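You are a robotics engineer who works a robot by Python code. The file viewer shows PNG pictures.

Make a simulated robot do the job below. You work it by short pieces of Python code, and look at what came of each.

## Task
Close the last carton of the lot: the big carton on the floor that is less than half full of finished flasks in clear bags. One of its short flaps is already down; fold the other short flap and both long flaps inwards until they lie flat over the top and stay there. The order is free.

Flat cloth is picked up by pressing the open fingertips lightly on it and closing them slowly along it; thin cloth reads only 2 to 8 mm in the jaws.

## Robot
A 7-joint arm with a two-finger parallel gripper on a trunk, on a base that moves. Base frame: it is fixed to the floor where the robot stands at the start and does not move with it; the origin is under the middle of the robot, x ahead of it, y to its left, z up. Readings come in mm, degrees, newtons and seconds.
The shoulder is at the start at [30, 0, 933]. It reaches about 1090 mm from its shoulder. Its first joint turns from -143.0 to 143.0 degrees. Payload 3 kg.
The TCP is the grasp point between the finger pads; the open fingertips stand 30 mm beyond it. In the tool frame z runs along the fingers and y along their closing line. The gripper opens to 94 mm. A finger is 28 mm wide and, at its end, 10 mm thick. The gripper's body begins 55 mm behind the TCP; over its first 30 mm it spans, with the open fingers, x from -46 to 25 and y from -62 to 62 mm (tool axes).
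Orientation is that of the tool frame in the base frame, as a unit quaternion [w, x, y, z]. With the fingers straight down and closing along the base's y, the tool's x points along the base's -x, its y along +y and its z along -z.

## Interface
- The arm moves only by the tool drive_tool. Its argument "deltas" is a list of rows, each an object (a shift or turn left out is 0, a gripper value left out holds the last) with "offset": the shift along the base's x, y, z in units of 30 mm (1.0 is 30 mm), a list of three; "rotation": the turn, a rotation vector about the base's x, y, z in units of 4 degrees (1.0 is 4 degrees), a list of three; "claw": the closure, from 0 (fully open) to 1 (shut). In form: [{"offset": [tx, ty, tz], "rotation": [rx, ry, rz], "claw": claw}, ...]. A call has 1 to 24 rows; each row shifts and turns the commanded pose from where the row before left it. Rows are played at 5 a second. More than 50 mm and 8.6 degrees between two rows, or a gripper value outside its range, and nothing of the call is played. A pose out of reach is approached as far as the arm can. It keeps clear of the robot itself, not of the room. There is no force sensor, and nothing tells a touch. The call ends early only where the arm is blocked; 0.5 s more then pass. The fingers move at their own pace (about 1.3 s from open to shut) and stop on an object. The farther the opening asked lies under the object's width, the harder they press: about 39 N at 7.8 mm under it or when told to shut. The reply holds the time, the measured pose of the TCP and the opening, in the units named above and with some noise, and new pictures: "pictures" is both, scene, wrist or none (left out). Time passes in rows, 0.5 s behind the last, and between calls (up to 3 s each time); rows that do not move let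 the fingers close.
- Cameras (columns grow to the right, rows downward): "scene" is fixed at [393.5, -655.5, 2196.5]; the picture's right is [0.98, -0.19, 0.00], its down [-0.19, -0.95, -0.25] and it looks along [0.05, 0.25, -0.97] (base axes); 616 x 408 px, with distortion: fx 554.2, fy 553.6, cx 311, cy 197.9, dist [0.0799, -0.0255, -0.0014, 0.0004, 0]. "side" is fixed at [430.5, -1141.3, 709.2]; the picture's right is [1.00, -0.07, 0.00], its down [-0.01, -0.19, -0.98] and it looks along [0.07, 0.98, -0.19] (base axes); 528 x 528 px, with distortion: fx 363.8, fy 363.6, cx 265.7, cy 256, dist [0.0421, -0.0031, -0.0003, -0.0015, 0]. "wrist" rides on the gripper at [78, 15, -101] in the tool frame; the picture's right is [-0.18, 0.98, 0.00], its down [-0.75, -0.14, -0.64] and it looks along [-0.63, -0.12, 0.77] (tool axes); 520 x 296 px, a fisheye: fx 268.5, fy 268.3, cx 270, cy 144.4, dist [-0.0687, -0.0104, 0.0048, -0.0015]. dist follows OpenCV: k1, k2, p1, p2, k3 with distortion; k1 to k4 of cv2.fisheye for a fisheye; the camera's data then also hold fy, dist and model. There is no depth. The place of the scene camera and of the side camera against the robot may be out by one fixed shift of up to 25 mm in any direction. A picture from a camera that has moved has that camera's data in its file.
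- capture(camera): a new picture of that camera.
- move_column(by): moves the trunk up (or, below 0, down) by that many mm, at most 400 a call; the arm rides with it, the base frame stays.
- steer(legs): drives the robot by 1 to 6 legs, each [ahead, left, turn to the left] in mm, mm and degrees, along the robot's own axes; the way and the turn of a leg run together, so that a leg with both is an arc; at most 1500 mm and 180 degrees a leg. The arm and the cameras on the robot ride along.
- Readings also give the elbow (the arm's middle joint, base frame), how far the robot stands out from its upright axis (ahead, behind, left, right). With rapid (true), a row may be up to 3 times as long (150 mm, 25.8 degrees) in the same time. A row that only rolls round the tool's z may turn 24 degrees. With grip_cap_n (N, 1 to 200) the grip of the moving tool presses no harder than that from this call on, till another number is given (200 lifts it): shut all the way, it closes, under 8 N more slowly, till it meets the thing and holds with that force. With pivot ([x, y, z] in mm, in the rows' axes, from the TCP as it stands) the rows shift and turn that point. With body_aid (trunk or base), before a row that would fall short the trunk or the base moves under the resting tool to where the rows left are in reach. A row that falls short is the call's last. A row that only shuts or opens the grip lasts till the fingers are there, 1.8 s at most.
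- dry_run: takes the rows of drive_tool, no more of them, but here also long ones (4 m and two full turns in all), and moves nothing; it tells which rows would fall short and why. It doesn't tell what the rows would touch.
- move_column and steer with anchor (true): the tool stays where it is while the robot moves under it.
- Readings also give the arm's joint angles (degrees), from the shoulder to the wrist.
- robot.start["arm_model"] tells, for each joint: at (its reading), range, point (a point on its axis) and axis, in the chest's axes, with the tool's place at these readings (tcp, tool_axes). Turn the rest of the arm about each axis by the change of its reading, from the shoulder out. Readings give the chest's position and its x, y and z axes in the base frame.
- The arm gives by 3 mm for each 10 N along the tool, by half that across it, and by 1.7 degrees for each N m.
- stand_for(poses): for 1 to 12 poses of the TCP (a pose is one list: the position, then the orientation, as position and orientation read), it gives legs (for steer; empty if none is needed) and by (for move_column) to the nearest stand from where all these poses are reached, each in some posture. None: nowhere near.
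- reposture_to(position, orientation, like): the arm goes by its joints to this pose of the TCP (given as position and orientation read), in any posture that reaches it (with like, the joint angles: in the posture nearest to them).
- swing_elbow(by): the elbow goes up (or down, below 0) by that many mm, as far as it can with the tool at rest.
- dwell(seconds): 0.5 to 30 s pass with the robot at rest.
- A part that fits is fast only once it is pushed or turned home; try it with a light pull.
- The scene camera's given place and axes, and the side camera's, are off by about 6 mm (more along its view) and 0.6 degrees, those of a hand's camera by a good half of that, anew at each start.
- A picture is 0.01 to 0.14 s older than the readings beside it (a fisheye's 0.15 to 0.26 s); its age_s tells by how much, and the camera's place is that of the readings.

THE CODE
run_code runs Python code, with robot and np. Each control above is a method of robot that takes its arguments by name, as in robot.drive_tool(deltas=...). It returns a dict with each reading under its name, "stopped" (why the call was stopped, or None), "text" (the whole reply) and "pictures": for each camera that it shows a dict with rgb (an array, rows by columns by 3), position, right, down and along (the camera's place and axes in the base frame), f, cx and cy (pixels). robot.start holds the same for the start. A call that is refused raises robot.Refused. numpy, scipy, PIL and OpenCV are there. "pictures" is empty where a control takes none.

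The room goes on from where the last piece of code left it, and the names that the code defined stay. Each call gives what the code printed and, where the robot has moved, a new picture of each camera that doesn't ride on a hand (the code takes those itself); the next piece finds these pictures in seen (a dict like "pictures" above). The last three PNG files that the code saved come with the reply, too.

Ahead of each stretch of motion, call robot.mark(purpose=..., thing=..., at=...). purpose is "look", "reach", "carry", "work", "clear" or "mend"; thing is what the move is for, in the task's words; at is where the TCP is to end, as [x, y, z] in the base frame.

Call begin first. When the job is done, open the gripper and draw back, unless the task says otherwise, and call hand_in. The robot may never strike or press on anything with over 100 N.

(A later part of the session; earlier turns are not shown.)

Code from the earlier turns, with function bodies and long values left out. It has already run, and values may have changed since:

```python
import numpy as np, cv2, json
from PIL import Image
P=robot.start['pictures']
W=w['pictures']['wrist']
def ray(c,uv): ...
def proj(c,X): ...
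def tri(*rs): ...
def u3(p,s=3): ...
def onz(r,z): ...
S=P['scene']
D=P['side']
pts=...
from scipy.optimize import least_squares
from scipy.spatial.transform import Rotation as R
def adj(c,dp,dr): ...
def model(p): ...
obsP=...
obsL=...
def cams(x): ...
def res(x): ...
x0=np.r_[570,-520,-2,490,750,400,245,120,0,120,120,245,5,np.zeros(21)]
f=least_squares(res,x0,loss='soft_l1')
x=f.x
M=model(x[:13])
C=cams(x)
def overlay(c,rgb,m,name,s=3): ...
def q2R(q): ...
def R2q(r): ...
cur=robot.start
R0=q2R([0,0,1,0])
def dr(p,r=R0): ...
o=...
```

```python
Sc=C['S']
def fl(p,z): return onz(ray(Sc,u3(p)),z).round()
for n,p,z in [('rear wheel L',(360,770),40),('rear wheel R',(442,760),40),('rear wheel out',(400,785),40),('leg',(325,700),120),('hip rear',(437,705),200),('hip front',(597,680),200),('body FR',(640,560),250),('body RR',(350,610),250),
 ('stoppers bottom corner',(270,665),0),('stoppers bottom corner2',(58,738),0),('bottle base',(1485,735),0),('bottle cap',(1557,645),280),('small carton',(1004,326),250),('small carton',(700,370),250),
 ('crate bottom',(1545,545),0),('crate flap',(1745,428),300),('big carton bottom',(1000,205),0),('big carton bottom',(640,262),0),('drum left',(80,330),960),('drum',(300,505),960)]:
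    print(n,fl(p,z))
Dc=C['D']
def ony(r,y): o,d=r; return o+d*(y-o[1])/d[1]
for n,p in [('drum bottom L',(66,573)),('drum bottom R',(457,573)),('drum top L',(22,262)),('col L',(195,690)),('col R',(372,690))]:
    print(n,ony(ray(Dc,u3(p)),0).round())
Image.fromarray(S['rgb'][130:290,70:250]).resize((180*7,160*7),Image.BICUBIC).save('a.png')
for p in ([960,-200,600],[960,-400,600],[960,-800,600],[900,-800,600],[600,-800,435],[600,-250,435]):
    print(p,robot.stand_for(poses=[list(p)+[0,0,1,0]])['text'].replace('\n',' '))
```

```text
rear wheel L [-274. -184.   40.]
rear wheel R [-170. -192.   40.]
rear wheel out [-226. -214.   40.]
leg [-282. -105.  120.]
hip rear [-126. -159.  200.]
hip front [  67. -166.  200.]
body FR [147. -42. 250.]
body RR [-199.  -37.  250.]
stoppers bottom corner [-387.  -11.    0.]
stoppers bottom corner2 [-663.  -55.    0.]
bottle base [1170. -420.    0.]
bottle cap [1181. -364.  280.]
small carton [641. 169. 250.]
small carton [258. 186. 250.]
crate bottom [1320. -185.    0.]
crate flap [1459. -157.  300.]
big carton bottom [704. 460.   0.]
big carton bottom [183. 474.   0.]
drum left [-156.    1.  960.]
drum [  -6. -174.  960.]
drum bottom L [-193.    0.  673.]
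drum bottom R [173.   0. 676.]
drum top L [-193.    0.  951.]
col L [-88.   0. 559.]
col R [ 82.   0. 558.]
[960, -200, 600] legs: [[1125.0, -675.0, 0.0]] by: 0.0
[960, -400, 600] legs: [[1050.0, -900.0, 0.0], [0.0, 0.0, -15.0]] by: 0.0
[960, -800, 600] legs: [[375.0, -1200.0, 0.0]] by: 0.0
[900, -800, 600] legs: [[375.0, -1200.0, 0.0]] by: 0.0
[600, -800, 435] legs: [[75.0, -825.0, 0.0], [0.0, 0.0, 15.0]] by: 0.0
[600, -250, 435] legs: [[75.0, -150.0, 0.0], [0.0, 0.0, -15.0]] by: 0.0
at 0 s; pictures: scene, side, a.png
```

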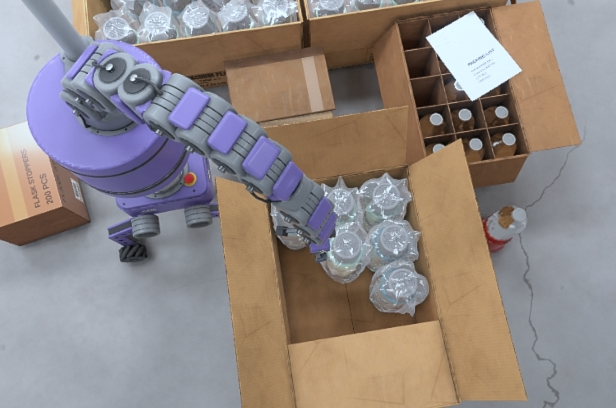

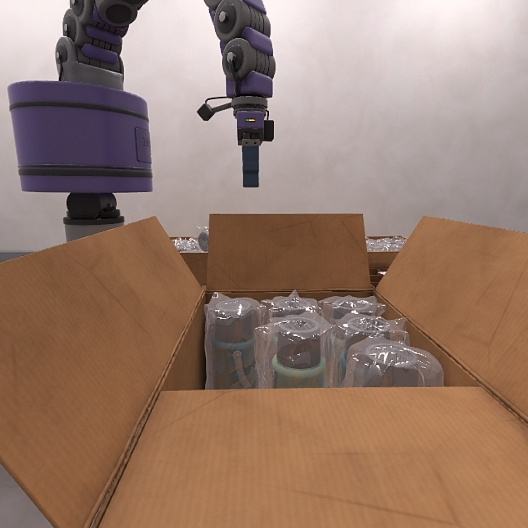

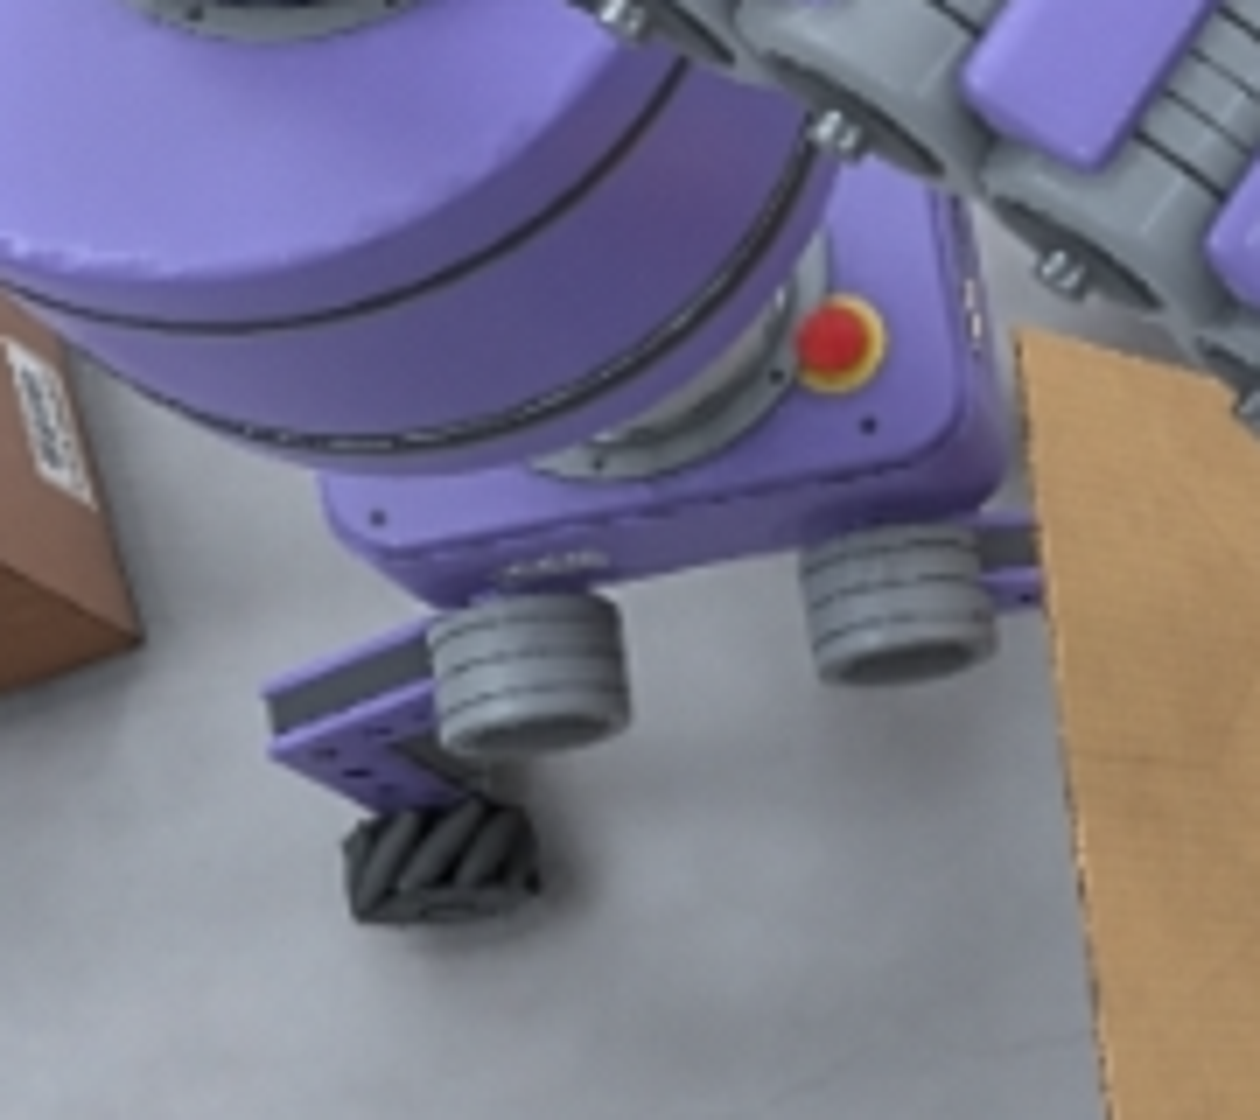

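```python
for n,a,b,c_ in [('green mid',(1043,735),(897,975),(885,185)),('far mid',(1025,600),(882,912),(1122,175)),('right mid',(1180,710),(1105,970),(903,400)),('near right',(1208,850),(1172,1062),(697,420))]:
    print(n,tri(ray(C['S'],u3(a)),ray(C['D'],u3(b)),ray(C['W'],u3(c_))))
print('bag tip',tri(ray(C['S'],u3((1020,527))),ray(C['D'],u3((885,870))),ray(C['W'],u3((1250,205)))))
Rz=R.from_euler('z',x[2],degrees=True); ex=Rz.apply([1,0,0]); ey=Rz.apply([0,1,0]); ez=np.array([0,0,1.])
c0=np.array([x[0],x[1],400.]); Wd,L=x[3],x[4]
FL={'F':(c0+ey*L/2,-ey,ex),'L':(c0-ex*Wd/2,ex,ey),'R':(c0+ex*Wd/2,-ex,ey)}   # hinge mid, inward, along
tipc=np.array([[sx*14,sy*10,30] for sx in(-1,1) for sy in(-1,1)],float)
def flap_pose(name,a,rad,s,r,gap=3):
    h,i,al=FL[name];a=np.radians(a)
    u=i*np.cos(a)+ez*np.sin(a); n=-i*np.sin(a)+ez*np.cos(a)
    cs=r.apply(tipc); tip=r.apply([0,0,30])
    d=-np.min((cs-tip)@n)
    return h+al*s+u*rad+n*(gap+d)-tip
cmdP=np.array(cur['position'],float); cmdR=q2R(cur['orientation'])
def rows_from(poses,p=None,r=None,claw=None):
    p=cmdP if p is None else p; r=cmdR if r is None else r; rows=[]
    for k,(P_,R_) in enumerate(poses):
        row={'offset':((P_-p)/30).tolist(),'rotation':(np.degrees((R_*r.inv()).as_rotvec())/4).tolist()}
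        if claw is not None: row['claw']=claw
        rows.append(row);p,r=P_,R_
    return rows
def dry(poses): return robot.dry_run(deltas=rows_from(poses))['text']
RF=R.from_euler('x',-28,degrees=True)*R0
for s in (-130,-100,-60):
    poses=[(flap_pose('F',a,200,s,RF),RF) for a in (128,110,90,70,50,30,15,0,-8)]
    print(s,poses[0][0],poses[-1][0],dry(poses))
RL=R.from_euler('y',-25,degrees=True)*R0
print(RL.apply([0,0,1]))
for s in (280,240,200,150):
    poses=[(np.array([300,-300,700.]),RL)]+[(flap_pose('L',a,200,s,RL),RL) for a in (128,110,90,70,50,30,15,0,-5)]
    print(s,poses[1][0],poses[-1][0],dry(poses))
```

```text
green mid (array([ 565.5, -369. ,  382.8]), [1.4, 1.5, 2.8])
far mid (array([ 577.1, -218.6,  381.5]), [4.4, 1.4, 5.3])
right mid (array([ 720.6, -375.5,  386.3]), [4.8, 3.3, 4.0])
near right (array([ 713.2, -523.5,  383.5]), [1.0, 1.6, 1.7])
bag tip (array([ 591.5, -136. ,  397.7]), [1.8, 0.3, 1.5])
-130 [450.4  15.1 575.9] [ 438.6 -317.6  407.5] would fall short: row 9 (row 9: joint 2 at its end (1 is at the shoulder); short by 16.0 mm and 0.0 degrees; no clear posture reaches the last pose from here; it does with the base 100.0 mm ahead and 0.0 to the left; it does with the tool turned by [11.0, -9.0, 5.0] degrees about the base axes; with body_aid the robot looks for a place from which the rows are in reach)
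-100 [480.4  14.  575.9] [ 468.6 -318.7  407.5] would fall short: row 9 (row 9: joint 2 at its end (1 is at the shoulder); short by 26.0 mm and 0.0 degrees; no clear posture reaches the last pose from here; it does with the base 200.0 mm ahead and 0.0 to the left; with body_aid the robot looks for a place from which the rows are in reach)
-60 [520.3  12.6 575.9] [ 508.6 -320.1  407.5] would fall short: row 8, 9 (row 8: joint 2 at its end (1 is at the shoulder); short by 16.0 mm and 0.0 degrees; no clear posture reaches the last pose from here; it does with the base 200.0 mm ahead and 0.0 to the left; with body_aid the robot looks for a place from which the rows are in reach)
[ 0.4  0.  -0.9]
280 [ 180.4 -220.8  574.4] [ 516.8 -232.7  419.8] every row is in reach
240 [ 179.  -260.8  574.4] [ 515.4 -272.7  419.8] every row is in reach
200 [ 177.6 -300.8  574.4] [ 514.  -312.7  419.8] would fall short: row 10 (row 10: joint 2 at its end (1 is at the shoulder); short by 11.0 mm and 0.0 degrees; no clear posture reaches the last pose from here; it does with the base 100.0 mm ahead and 0.0 to the left; with body_aid the robot looks for a place from which the rows are in reach)
150 [ 175.8 -350.8  574.4] [ 512.2 -362.7  419.8] would fall short: row 9, 10 (row 9: joint 2 at its end (1 is at the shoulder); short by 9.0 mm and 0.0 degrees; no clear posture reaches the last pose from here; it does with the base 100.0 mm ahead and 0.0 to the left; with body_aid the robot looks for a place from which the rows are in reach)
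at 0 s; pictures: scene, side
```

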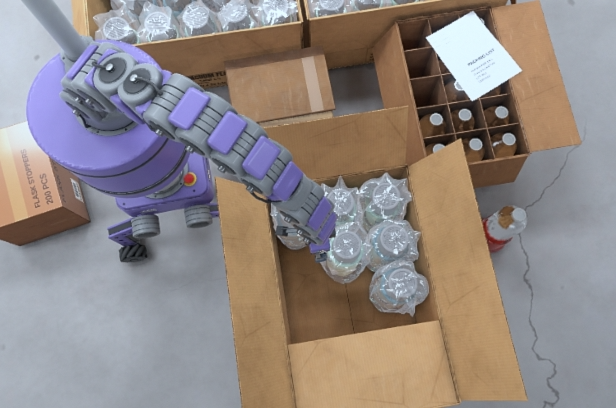

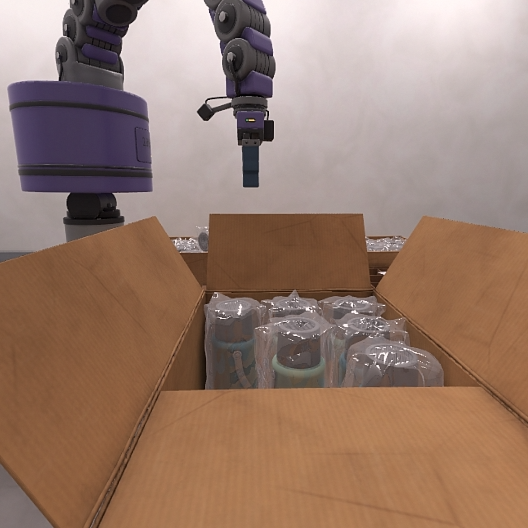

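```python
from scipy.interpolate import CubicSpline, PchipInterpolator
from scipy.spatial.transform import Slerp
def path(wps,r1,step=42,rfrac=0.8,p0=None,r0=None):
    p0=cmdP if p0 is None else p0; r0=cmdR if r0 is None else r0
    Wp=np.array([p0]+list(wps),float);t=np.r_[0,np.cumsum(np.linalg.norm(np.diff(Wp,axis=0),axis=1))]
    X=PchipInterpolator(t,Wp)(np.linspace(0,t[-1],400));l=np.r_[0,np.cumsum(np.linalg.norm(np.diff(X,axis=0),axis=1))]
    ang=np.degrees((r1*r0.inv()).magnitude())
    n=int(max(np.ceil(l[-1]/step)+1,np.ceil(ang/7.5/rfrac)+1))
    w=np.ones(n);w[0]=w[-1]=.5;u=np.cumsum(w)/w.sum()
    sl=Slerp([0,1],R.concatenate([r0,r1]))
    return [(np.array([np.interp(k*l[-1],l,X[:,j]) for j in range(3)]),sl(min(1,k/rfrac))) for k in u]
def go(poses,claw=None,pictures=None,**kw):
    global cmdP,cmdR,cur
    for i in range(0,len(poses),24):
        ch=poses[i:i+24]
        if pictures and i+24>=len(poses): kw['pictures']=pictures
        cur=robot.drive_tool(deltas=rows_from(ch,claw=claw),**kw)
        cmdP,cmdR=ch[-1][0].copy(),ch[-1][1]
        if cur['stopped']: 
            print('STOPPED',cur['stopped']);cmdP=np.array(cur['position'],float);cmdR=q2R(cur['orientation']);break
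    print(cur['text']);print('cmd',cmdP,'err',np.array(cur['position'])-cmdP,np.degrees((q2R(cur['orientation'])*cmdR.inv()).as_rotvec()))
    return cur
RF=R.from_euler('x',-20,degrees=True)*R0
sF=-135
p1=flap_pose('F',131,200,sF,RF)
ap=path([[452,-140,700],[448,5,672],[446,42,630],p1],RF)
arcF=[(flap_pose('F',a,200,sF,RF),RF) for a in list(np.arange(125,10,-7.))+[7,3,0,-2]]
print(p1,len(ap),len(arcF),dry(ap),dry([ap[-1]]+arcF))
if 'every row' in dry(ap) and 'every row' in dry([ap[-1]]+arcF):
    robot.mark(purpose='reach',thing='the other short flap',at=p1.tolist())
    go(ap,claw=1.0,pictures='wrist')
    Image.fromarray(cur['pictures']['wrist']['rgb']).resize((1040,592)).save('w.png')
```

```text
[445.7  18.6 570.8] 14 21 every row is in reach every row is in reach
time: 4.0
position: [447.6, 18.2, 568.3]
orientation: [-0.001, 0.002, 0.985, -0.175]
width: 0.2
joint angles: [22.8, 27.7, -33.9, 20.6, -18.5, 8.5, 62.0]
elbow: [404.5, 101.2, 1013.7]
joints allow a turn about the tool's z of: [110.0, -260.0]
trunk travel left (down, up): [-25.0, 365.0]
robot x, y, heading: [-1.2, -0.0, -0.0]
stands out: [509.0, 286.0, 262.0, 249.0]
chest position: [2.7, 0.2, 1016.4]
chest axes: [[1.0, -0.0001, -0.0024], [0.0001, 1.0, -0.0008], [0.0024, 0.0008, 1.0]]
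cmd [445.7  18.6 570.8] err [ 1.9 -0.4 -2.5] [-0.1  0.1 -0.2]
at 4 s; pictures: scene, side, w.png
```

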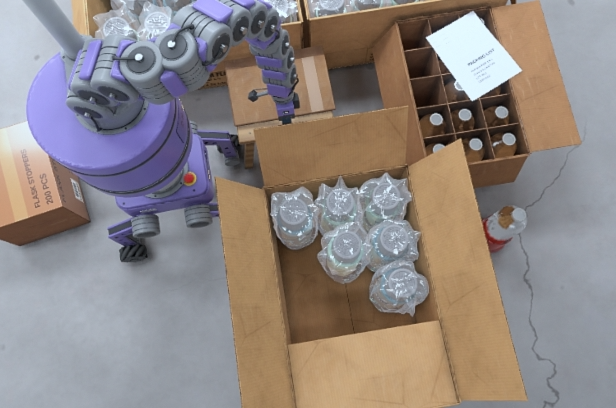

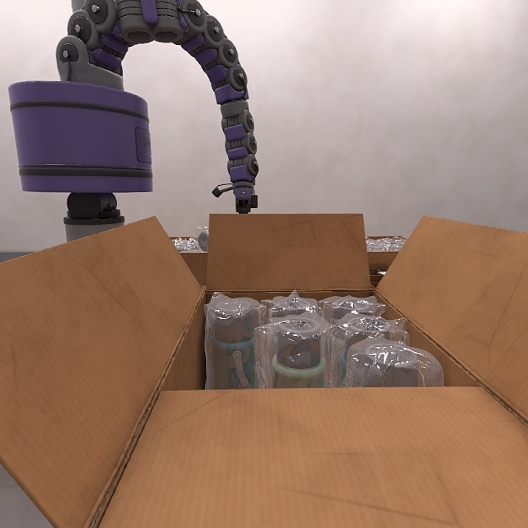

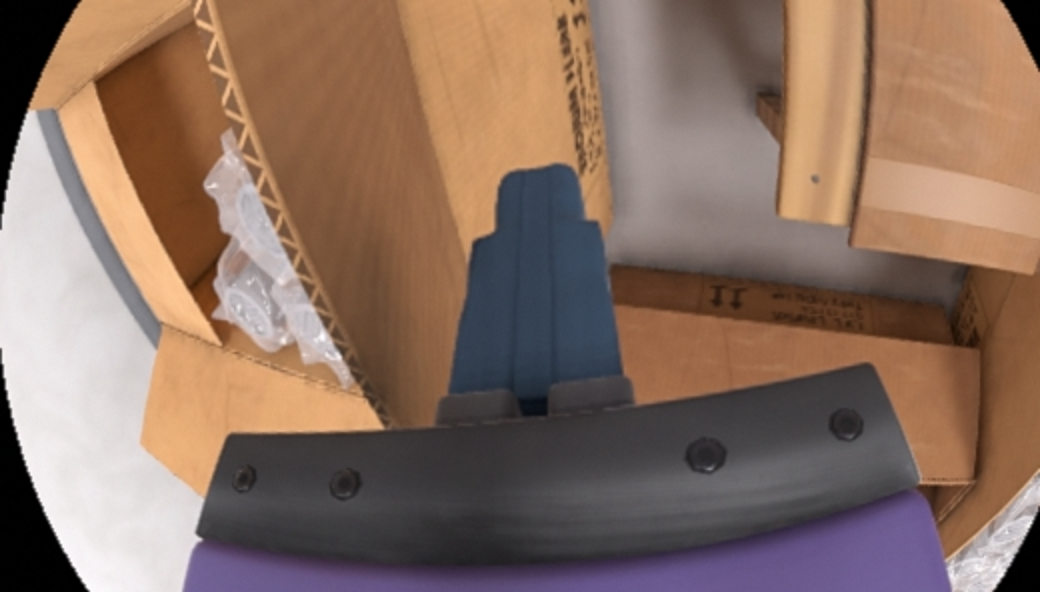

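```python
def snap(name='w.png'):
    w=robot.capture(camera='wrist')['pictures']['wrist']
    Image.fromarray(w['rgb']).resize((1040,592),Image.LANCZOS).save(name);return w
robot.mark(purpose='work',thing='the other short flap',at=arcF[-1][0].tolist())
go(arcF)
w=snap()
```

```text
time: 9.1
position: [435.3, -323.3, 431.1]
orientation: [0.0, -0.001, 0.985, -0.173]
width: 0.2
joint angles: [53.1, 37.2, -14.0, 14.1, -82.2, 9.3, 51.2]
elbow: [373.7, -240.5, 874.3]
joints allow a turn about the tool's z of: [120.0, -230.0]
trunk travel left (down, up): [-25.0, 365.0]
robot x, y, heading: [-1.2, -0.0, -0.0]
stands out: [499.0, 287.0, 262.0, 349.0]
chest position: [3.1, -2.2, 1014.7]
chest axes: [[1.0, 0.0001, -0.0023], [-0.0001, 1.0, 0.0019], [0.0023, -0.0019, 1.0]]
cmd [ 433.6 -322.1  428. ] err [ 1.7 -1.2  3.1] [0.1 0.  0.1]
at 9 s; pictures: scene, side, w.png
```

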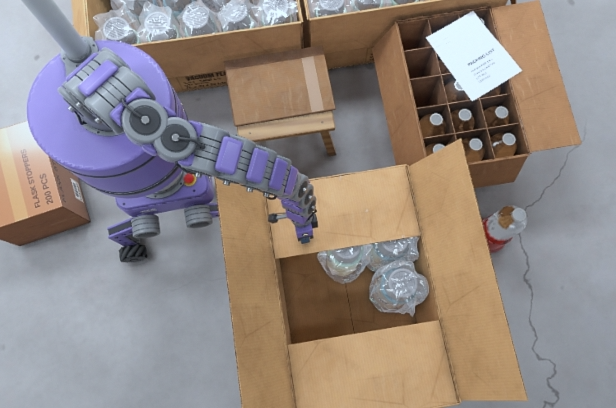

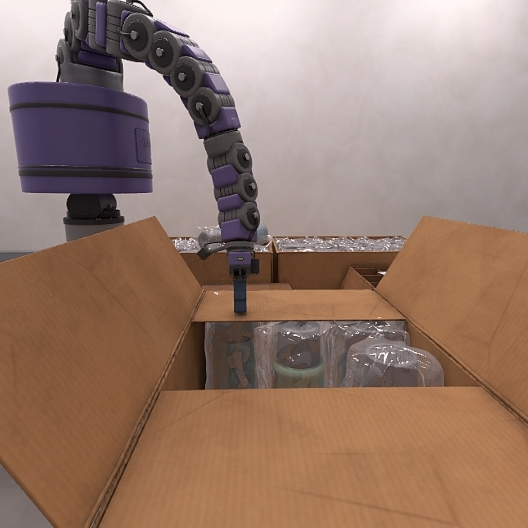

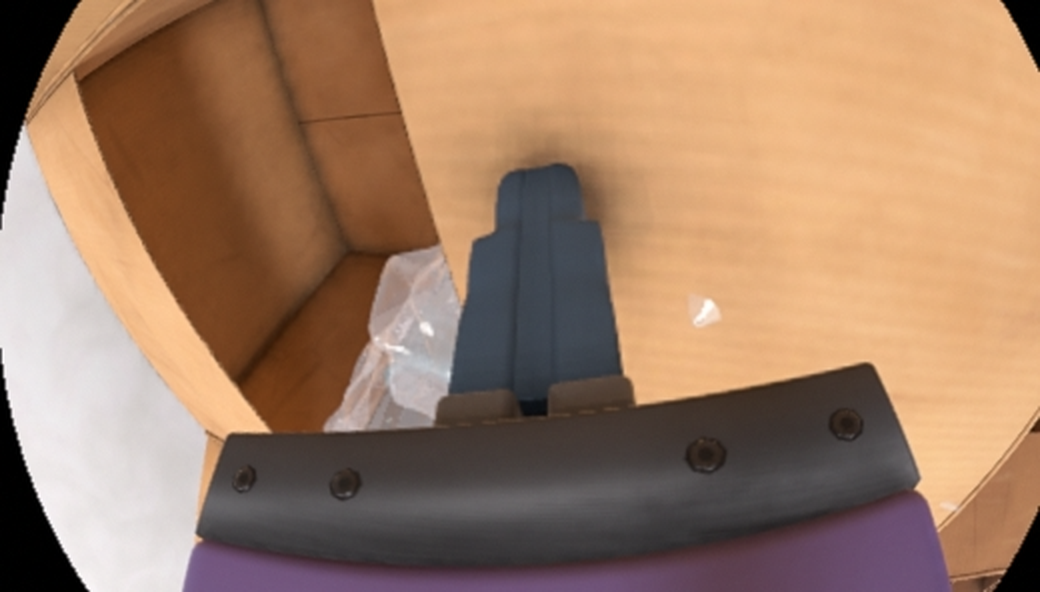

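```python
def corr(pic,k): 
    c=dict(C[k]);c['rgb']=pic['rgb'];return c
def show(pics,aF,aL,aR,aN=-1):
    p=x[:13].copy();p[7:11]=[aF,aN,aL,aR];m=model(p)
    overlay(C['S'],pics['scene']['rgb'],m,'a.png',2);overlay(C['D'],pics['side']['rgb'],m,'b.png',2)
for a in(-4,-2,0,2,5):
    p=x[:13].copy();p[7]=a;m=model(p);print(a,proj(C['D'],[m['tFL'],m['tFR']]).ravel())
Image.fromarray(seen['side']['rgb'][270:350,180:420]).resize((240*6,80*6),Image.BICUBIC).save('pressed.png')
RL=R.from_euler('y',-20,degrees=True)*R0
sL=240
p1=flap_pose('L',131,200,sL,RL)
ap=path([[425,-312,520],[370,-295,645],[260,-280,685],[175,-268,668],[148,-262,622],p1],RL)
arcL=[(flap_pose('L',a,200,sL,RL),RL) for a in list(np.arange(125,10,-7.))+[7,4,2,0]]
print(p1,len(ap),len(arcL),dry(ap),dry([ap[8],ap[-1]]+arcL))
if 'every row' in dry(ap) and 'every row' in dry([ap[8],ap[-1]]+arcL):
    robot.mark(purpose='reach',thing='the long flap next to the robot',at=p1.tolist())
    go(ap)
    w=snap()
```

```text
-4 [192.3 328.3 405.2 326.1]
-2 [192.1 324.7 405.5 322.6]
0 [192.  321.1 405.8 319. ]
2 [191.8 317.4 406.  315.4]
5 [191.7 311.8 406.3 309.9]
[ 174.4 -260.6  568.4] 15 21 would fall short: row 11, 12, 13, 14, 15 (row 11: joint 4, 5 at its end (1 is at the shoulder); short by 42.0 mm and 2.0 degrees; another posture of the arm reaches the last pose; with body_aid the robot looks for a place from which the rows are in reach) would fall short: row 1, 2, 3, 4, 5, 6, 7, 8, 9, 10, 11, 12, 13, 14, 15, 16 (row 1: joint 3, 5 at its end (1 is at the shoulder); short by 153.0 mm and 11.0 degrees; another posture of the arm reaches the last pose; with body_aid the robot looks for a place from which the rows are in reach)
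at 9 s; pictures: scene, side, pressed.png
```

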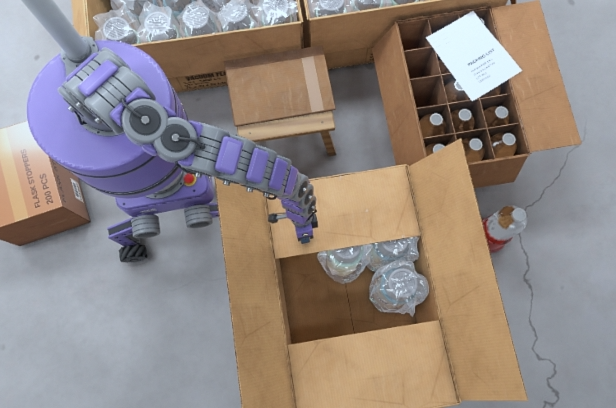

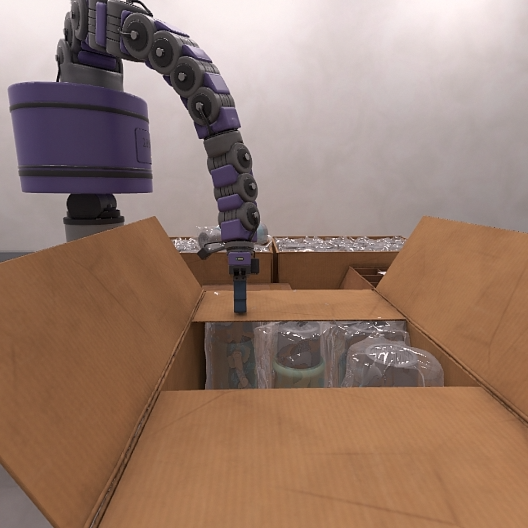

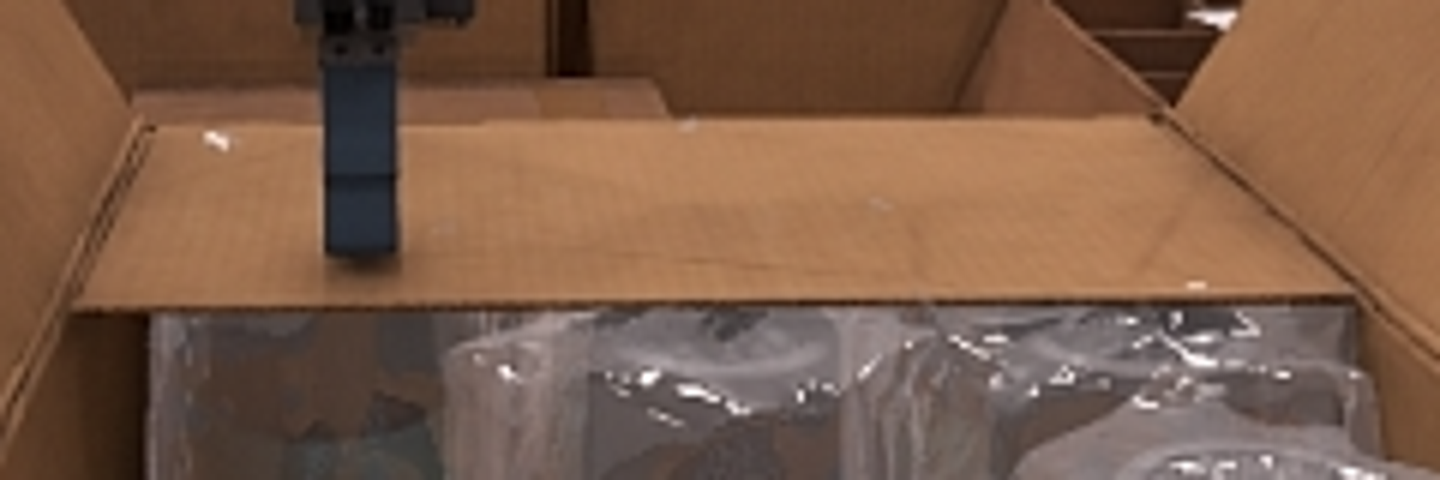

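```python
def short(t): return t[:230]
for rv in ([0,0,0],[0,-10,0],[10,-10,0],[10,0,0],[15,-15,0],[5,-15,0]):
  for sL in (240,210):
    RL=R.from_rotvec(np.radians(rv))*R0
    p1=flap_pose('L',133,200,sL,RL)
    ap=path([[425,-312,520],[370,-300,645],[260,p1[1]-15,685],[175,p1[1]-5,668],[148,p1[1],622],p1],RL,rfrac=.5)
    arcL=[(flap_pose('L',a,200,sL,RL),RL) for a in (115,95,75,55,35,20,8,0)]
    print(rv,sL,len(ap),short(dry(ap+arcL)))
```

```text
[0, 0, 0] 240 15 would fall short: row 23 (row 23: joint 2 at its end (1 is at the shoulder); short by 14.0 mm and 0.0 degrees; no clear posture reaches the last pose from here; it does with the base 100.0 mm ahead and 0.0 to the left; it does wit
[0, 0, 0] 210 15 would fall short: row 23 (row 23: joint 2 at its end (1 is at the shoulder); short by 24.0 mm and 0.0 degrees; no clear posture reaches the last pose from here; it does with the base 100.0 mm ahead and 0.0 to the left; it does wit
[0, -10, 0] 240 15 every row is in reach
[0, -10, 0] 210 15 every row is in reach
[10, -10, 0] 240 15 would fall short: row 23 (row 23: joint 2 at its end (1 is at the shoulder); short by 9.0 mm and 0.0 degrees; no clear posture reaches the last pose from here; it does with the base 100.0 mm ahead and 0.0 to the left; it does with
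[10, -10, 0] 210 15 would fall short: row 23 (row 23: joint 2 at its end (1 is at the shoulder); short by 19.0 mm and 0.0 degrees; no clear posture reaches the last pose from here; it does with the base 100.0 mm ahead and 0.0 to the left; it does wit
[10, 0, 0] 240 15 would fall short: row 22, 23 (row 22: joint 2 at its end (1 is at the shoulder); short by 4.0 mm and 0.0 degrees; no clear posture reaches the last pose from here; it does with the base 100.0 mm ahead and 0.0 to the left; it does 
[10, 0, 0] 210 15 would fall short: row 22, 23 (row 22: joint 2 at its end (1 is at the shoulder); short by 16.0 mm and 0.0 degrees; no clear posture reaches the last pose from here; it does with the base 100.0 mm ahead and 0.0 to the left; it does
[15, -15, 0] 240 15 would fall short: row 23 (row 23: joint 2 at its end (1 is at the shoulder); short by 13.0 mm and 0.0 degrees; no clear posture reaches the last pose from here; it does with the base 100.0 mm ahead and 0.0 to the left; it does wit
[15, -15, 0] 210 15 would fall short: row 23 (row 23: joint 2 at its end (1 is at the shoulder); short by 25.0 mm and 0.0 degrees; no clear posture reaches the last pose from here; it does with the base 100.0 mm ahead and 0.0 to the left; it does wit
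[5, -15, 0] 240 15 every row is in reach
[5, -15, 0] 210 15 every row is in reach
at 9 s; pictures: scene, side
```

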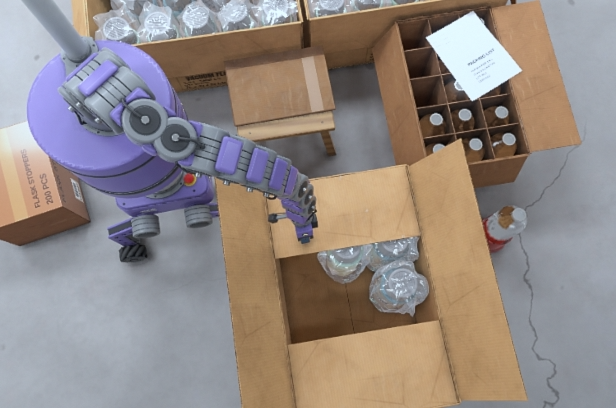

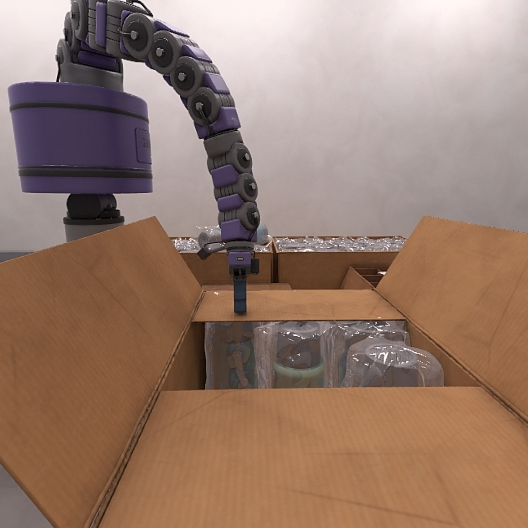

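```python
RL=R.from_rotvec(np.radians([0,-12,0]))*R0; sL=230
arcL=[(flap_pose('L',a,205,sL,RL),RL) for a in list(np.arange(122,10,-7.))+[10,6,3,1]]
y1=arcL[0][0][1];p1=np.array([163,y1,597.])
ap=path([[428,-315,520],[375,-300,645],[265,y1-10,685],[185,y1-3,672],[160,y1,635],p1],RL,rfrac=.5)
t1=dry(ap);t2=dry(ap+arcL[::3]+arcL[-1:])
print(p1,arcL[0][0],arcL[-1][0],len(ap),len(arcL),t1,t2)
if 'every row' in t1 and 'every row' in t2:
    robot.mark(purpose='reach',thing='the long flap next to the robot',at=p1.tolist())
    go(ap)
    w=snap()
```

```text
[ 163.  -271.3  597. ] [ 199.  -271.3  594.5] [ 526.2 -282.9  438.6] 14 20 every row is in reach every row is in reach
time: 12.4
position: [164.1, -271.0, 599.2]
orientation: [0.105, -0.001, 0.995, 0.001]
width: 0.2
joint angles: [79.4, 25.4, -26.1, 33.7, -21.7, -16.4, -10.9]
elbow: [225.9, -297.0, 1027.4]
joints allow a turn about the tool's z of: [320.0, -180.0]
trunk travel left (down, up): [-25.0, 365.0]
robot x, y, heading: [-1.2, -0.0, -0.0]
stands out: [317.0, 288.0, 262.0, 372.0]
chest position: [2.5, -2.8, 1033.1]
chest axes: [[1.0, 0.0, -0.001], [0.0, 1.0, 0.0024], [0.001, -0.0024, 1.0]]
cmd [ 163.  -271.3  597. ] err [1.1 0.3 2.2] [ 0.1 -0.   0.1]
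at 12 s; pictures: scene, side, w.png
```

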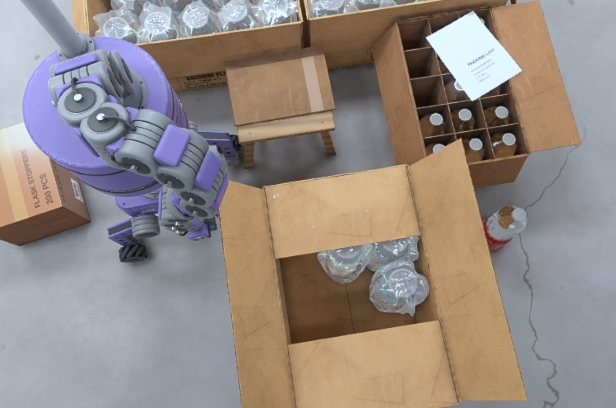

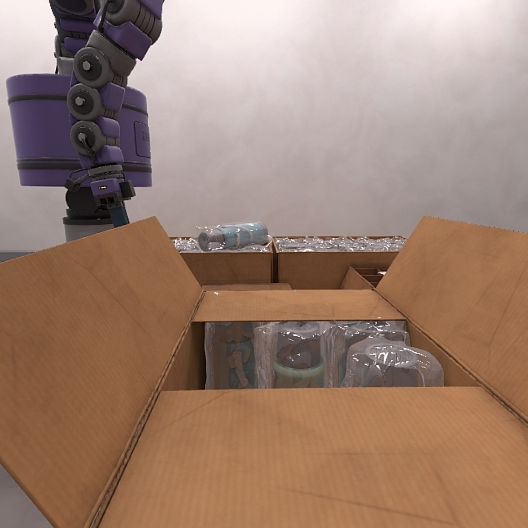

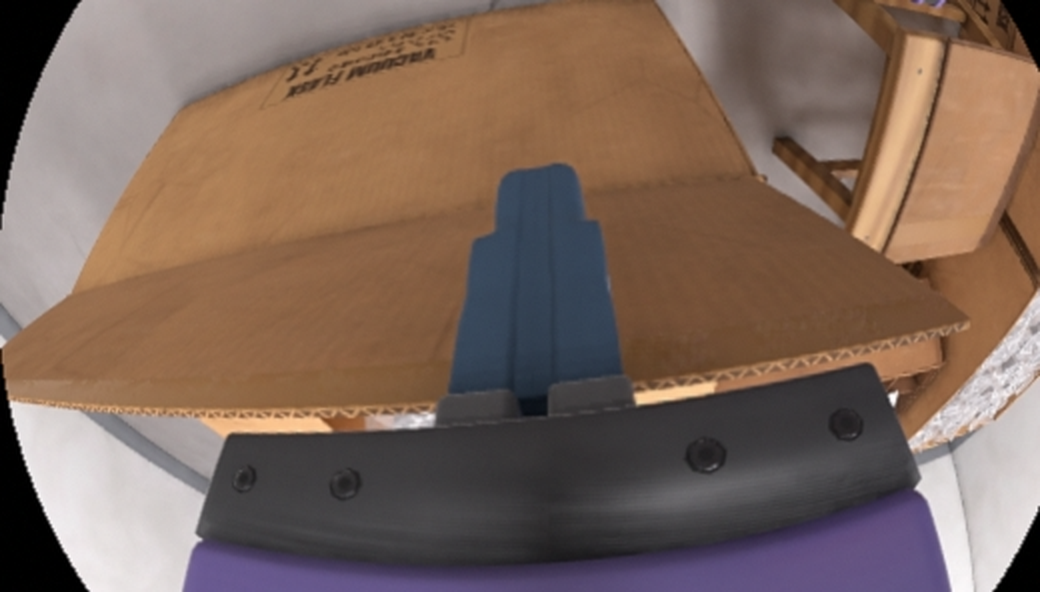

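```python
arcL=[(flap_pose('L',a,205,sL,RL),RL) for a in [125]+list(np.arange(119,10,-7.))+[9,5,2,0]]
t=dry(arcL);print(len(arcL),t)
if 'every row' in t:
    robot.mark(purpose='work',thing='the long flap next to the robot',at=arcL[-1][0].tolist())
    go(arcL)
    w=snap()
```

```text
21 would fall short: row 21 (row 21: joint 2 at its end (1 is at the shoulder); short by 6.0 mm and 0.0 degrees; no clear posture reaches the last pose from here; it does with the base 100.0 mm ahead and 0.0 to the left; it does with the tool turned by [-10.0, -11.0, -2.0] degrees about the base axes; with body_aid the robot looks for a place from which the rows are in reach)
at 12 s; pictures: scene, side
```

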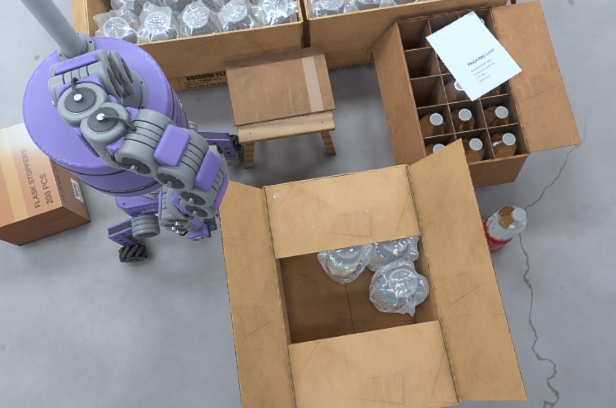

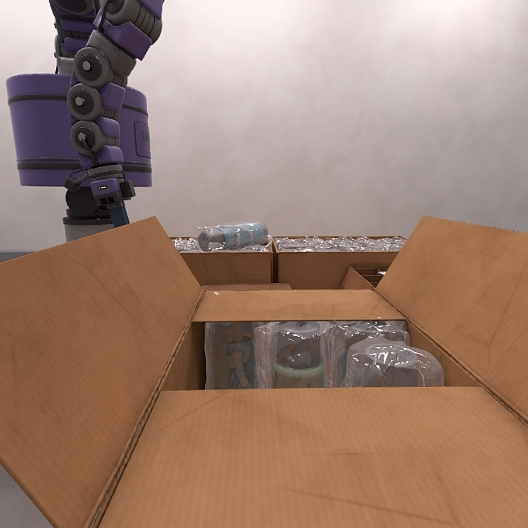

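```python
angs=[125]+list(np.arange(119,10,-7.))+[9,5,2,0]
for rvE,radE in (([-5,-20,0],198),([-5,-18,0],190),([0,-20,0],190),([-8,-22,0],185)):
    arcL=[]
    for a in angs:
        k=np.clip((90-a)/80,0,1)
        r_=R.from_rotvec(np.radians((1-k)*np.array([0,-12,0])+k*np.array(rvE)))*R0
        arcL.append((flap_pose('L',a,205+(radE-205)*np.clip((125-a)/60,0,1),sL,r_),r_))
    t=dry(arcL+[(arcL[-1][0]-[0,0,5],arcL[-1][1])]);print(rvE,radE,t[:150])
    if 'every row' in t:
        robot.mark(purpose='work',thing='the long flap next to the robot',at=arcL[-1][0].tolist())
        go(arcL);w=snap();break
```

```text
[-5, -20, 0] 198 every row is in reach
time: 17.1
position: [514.1, -281.6, 436.7]
orientation: [0.173, 0.0, 0.984, -0.044]
width: 0.2
joint angles: [44.0, 37.5, -6.4, 13.6, -16.4, -2.1, -16.4]
elbow: [373.6, -246.3, 872.8]
joints allow a turn about the tool's z of: [220.0, -210.0]
trunk travel left (down, up): [-32.0, 358.0]
robot x, y, heading: [-1.2, -0.0, -0.0]
stands out: [538.0, 287.0, 262.0, 325.0]
chest position: [1.8, -1.2, 1032.5]
chest axes: [[1.0, 0.0, -0.0024], [0.0, 1.0, 0.0018], [0.0024, -0.0018, 1.0]]
cmd [ 515.4 -280.1  436.7] err [-1.3 -1.5 -0. ] [-0.1  0.1 -0. ]
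at 17 s; pictures: scene, side, w.png
```

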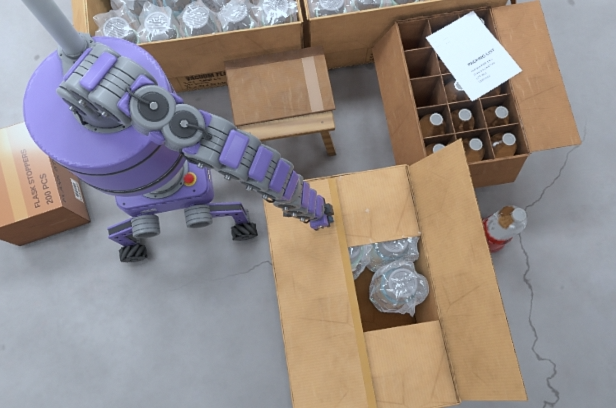

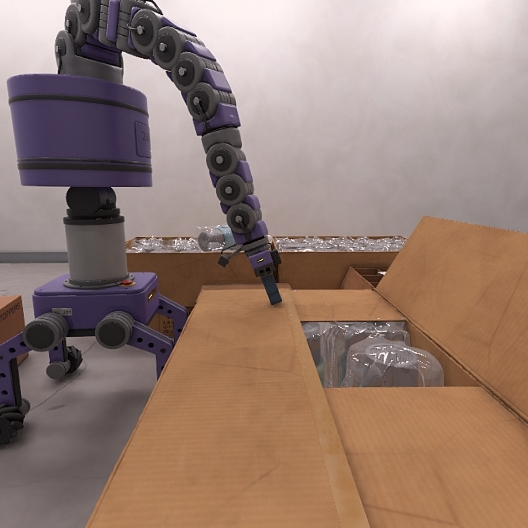

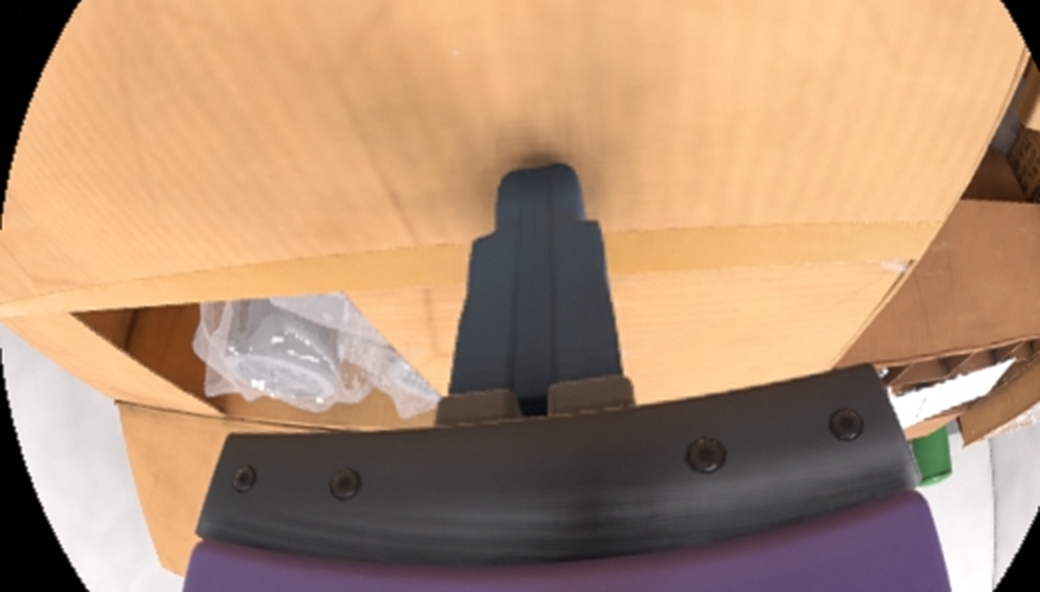

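```python
print('front wheel',fl((257*3,233*3),40),fl((244*3,240*3),40))
RT=R.from_euler('z',-90,degrees=True)*R0
pT=np.array([480,-310,690.])
first=[(cmdP+[0,0,15],cmdR)]
up=first+path([pT],RT,rfrac=1.0,p0=first[0][0])
t=dry(up);print(len(up),t)
if 'every row' in t:
    robot.mark(purpose='clear',thing='the long flap next to the robot',at=pT.tolist())
    go(up)
    w=robot.capture(camera='wrist')['pictures']['wrist']
    im=np.array(Image.fromarray(w['rgb']).resize((1560,888),Image.LANCZOS))
    for poly in ([(-340,-300),(-340,-1250),(-50,-1530),(900,-1530),(900,-950)],):
        X=np.vstack([np.linspace(list(poly[i])+[0],list(poly[i+1])+[0],30) for i in range(len(poly)-1)])
        cv2.polylines(im,[((proj(w,X)+.5)*3).astype(np.int32)],False,(0,255,0),1)
    Image.fromarray(im).save('w.png')
```

```text
front wheel [ 259. -197.   40.] [ 205. -214.   40.]
15 every row is in reach
time: 20.7
position: [480.4, -312.0, 687.6]
orientation: [-0.001, 0.708, 0.707, 0.0]
width: 0.2
joint angles: [-0.6, 23.7, 29.9, 16.0, -26.6, 13.0, 53.6]
elbow: [375.9, -234.3, 1114.0]
joints allow a turn about the tool's z of: [120.0, -230.0]
trunk travel left (down, up): [-32.0, 358.0]
robot x, y, heading: [-1.2, -0.0, -0.0]
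stands out: [548.0, 287.0, 262.0, 377.0]
chest position: [2.4, -1.7, 1024.2]
chest axes: [[1.0, 0.0, -0.0025], [0.0, 1.0, 0.0013], [0.0025, -0.0013, 1.0]]
cmd [ 480. -310.  690.] err [ 0.4 -2.  -2.4] [ 0.1  0.1 -0.1]
at 21 s; pictures: scene, side, w.png
```

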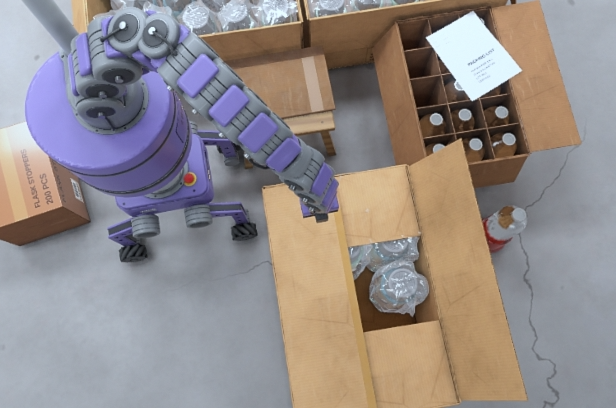

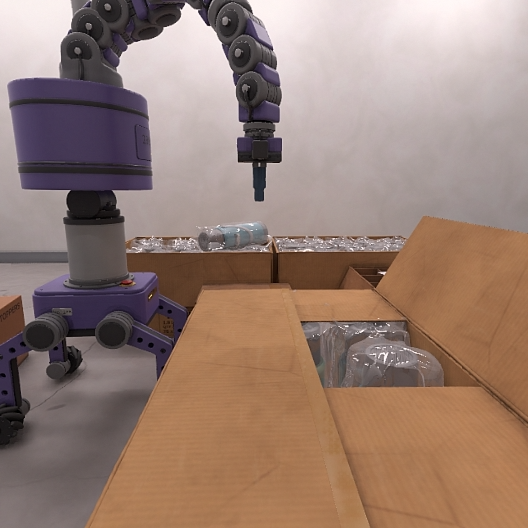

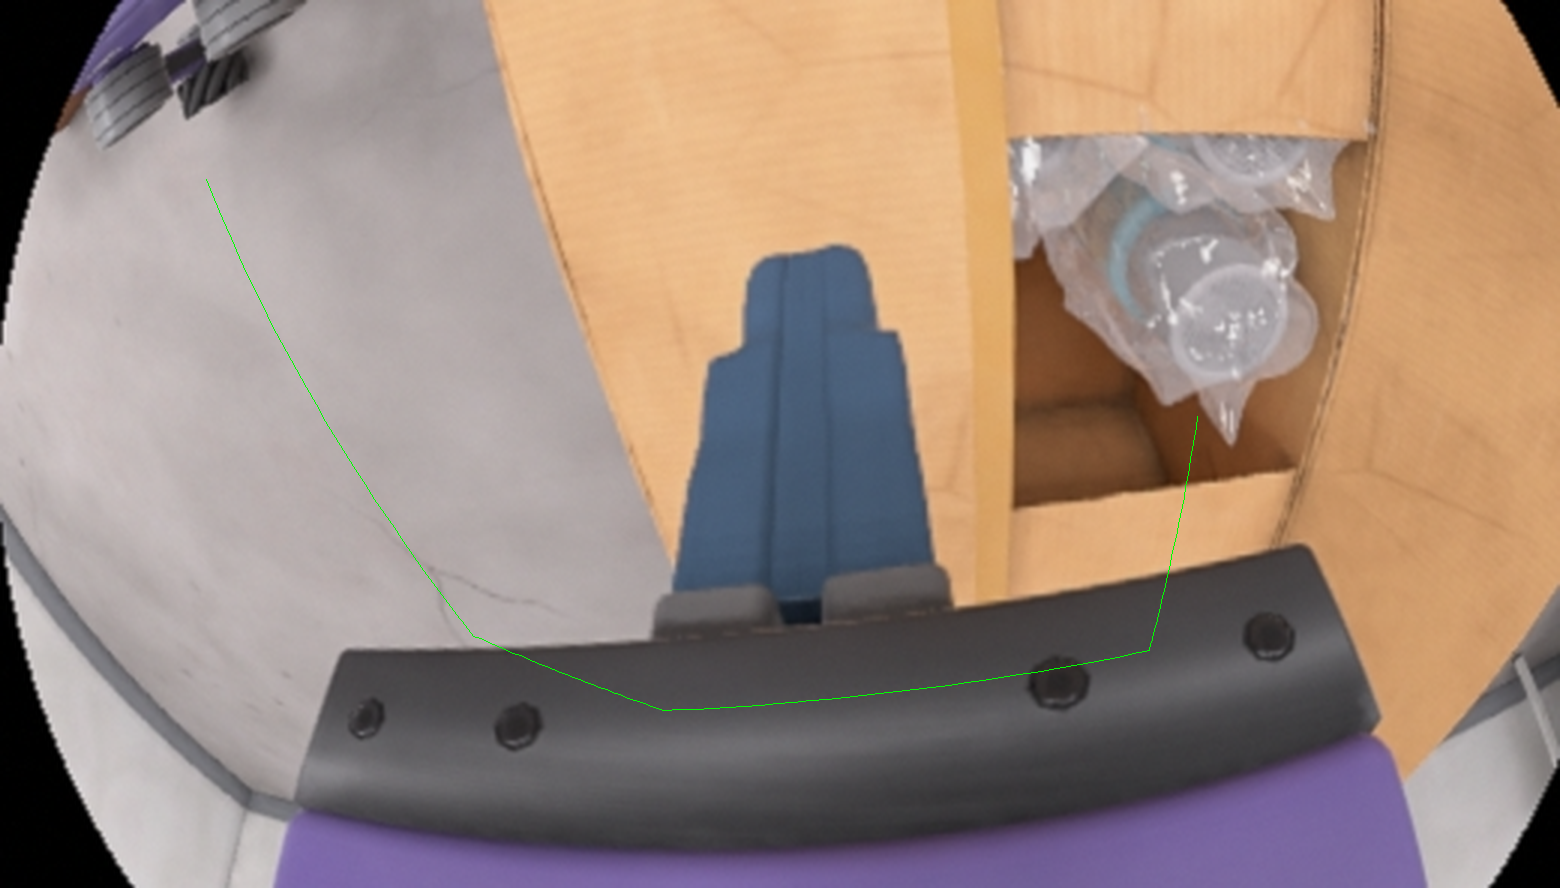

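```python
robot.mark(purpose='reach',thing='the second long flap',at=[950,-750,690])
cur=robot.steer(legs=[[-40,-700,0]])
print(cur['text'])
def floorview(name='w.png'):
    w=robot.capture(camera='wrist')['pictures']['wrist']
    im=np.array(Image.fromarray(w['rgb']).resize((1560,888),Image.LANCZOS))
    poly=[(-340,-900),(-340,-1250),(-50,-1560),(900,-1560),(900,-950)]
    X=np.vstack([np.linspace(list(poly[i])+[0],list(poly[i+1])+[0],30) for i in range(len(poly)-1)])
    cv2.polylines(im,[((proj(w,X)+.5)*3).astype(np.int32)],False,(0,255,0),1)
    for z in (0,300,500,694): cv2.circle(im,tuple(int(v) for v in (proj(w,[437,-1141,z])[0]+.5)*3),6,(255,0,0),1)
    Image.fromarray(im).save(name)
floorview()
```

```text
time: 24.4
position: [426.4, -1018.7, 685.7]
orientation: [-0.001, 0.714, 0.7, 0.0]
width: 0.2
joint angles: [-1.1, 23.5, 30.2, 16.0, -27.6, 13.0, 54.4]
elbow: [322.2, -939.0, 1111.6]
trunk travel left (down, up): [-31.0, 359.0]
robot x, y, heading: [-46.8, -693.4, -1.1]
stands out: [548.0, 292.0, 264.0, 378.0]
chest position: [-45.3, -702.7, 1024.2]
chest axes: [[0.9998, -0.0209, -0.0025], [0.0209, 0.9998, 0.0059], [0.0024, -0.006, 1.0]]
at 24 s; pictures: scene, side, w.png
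```

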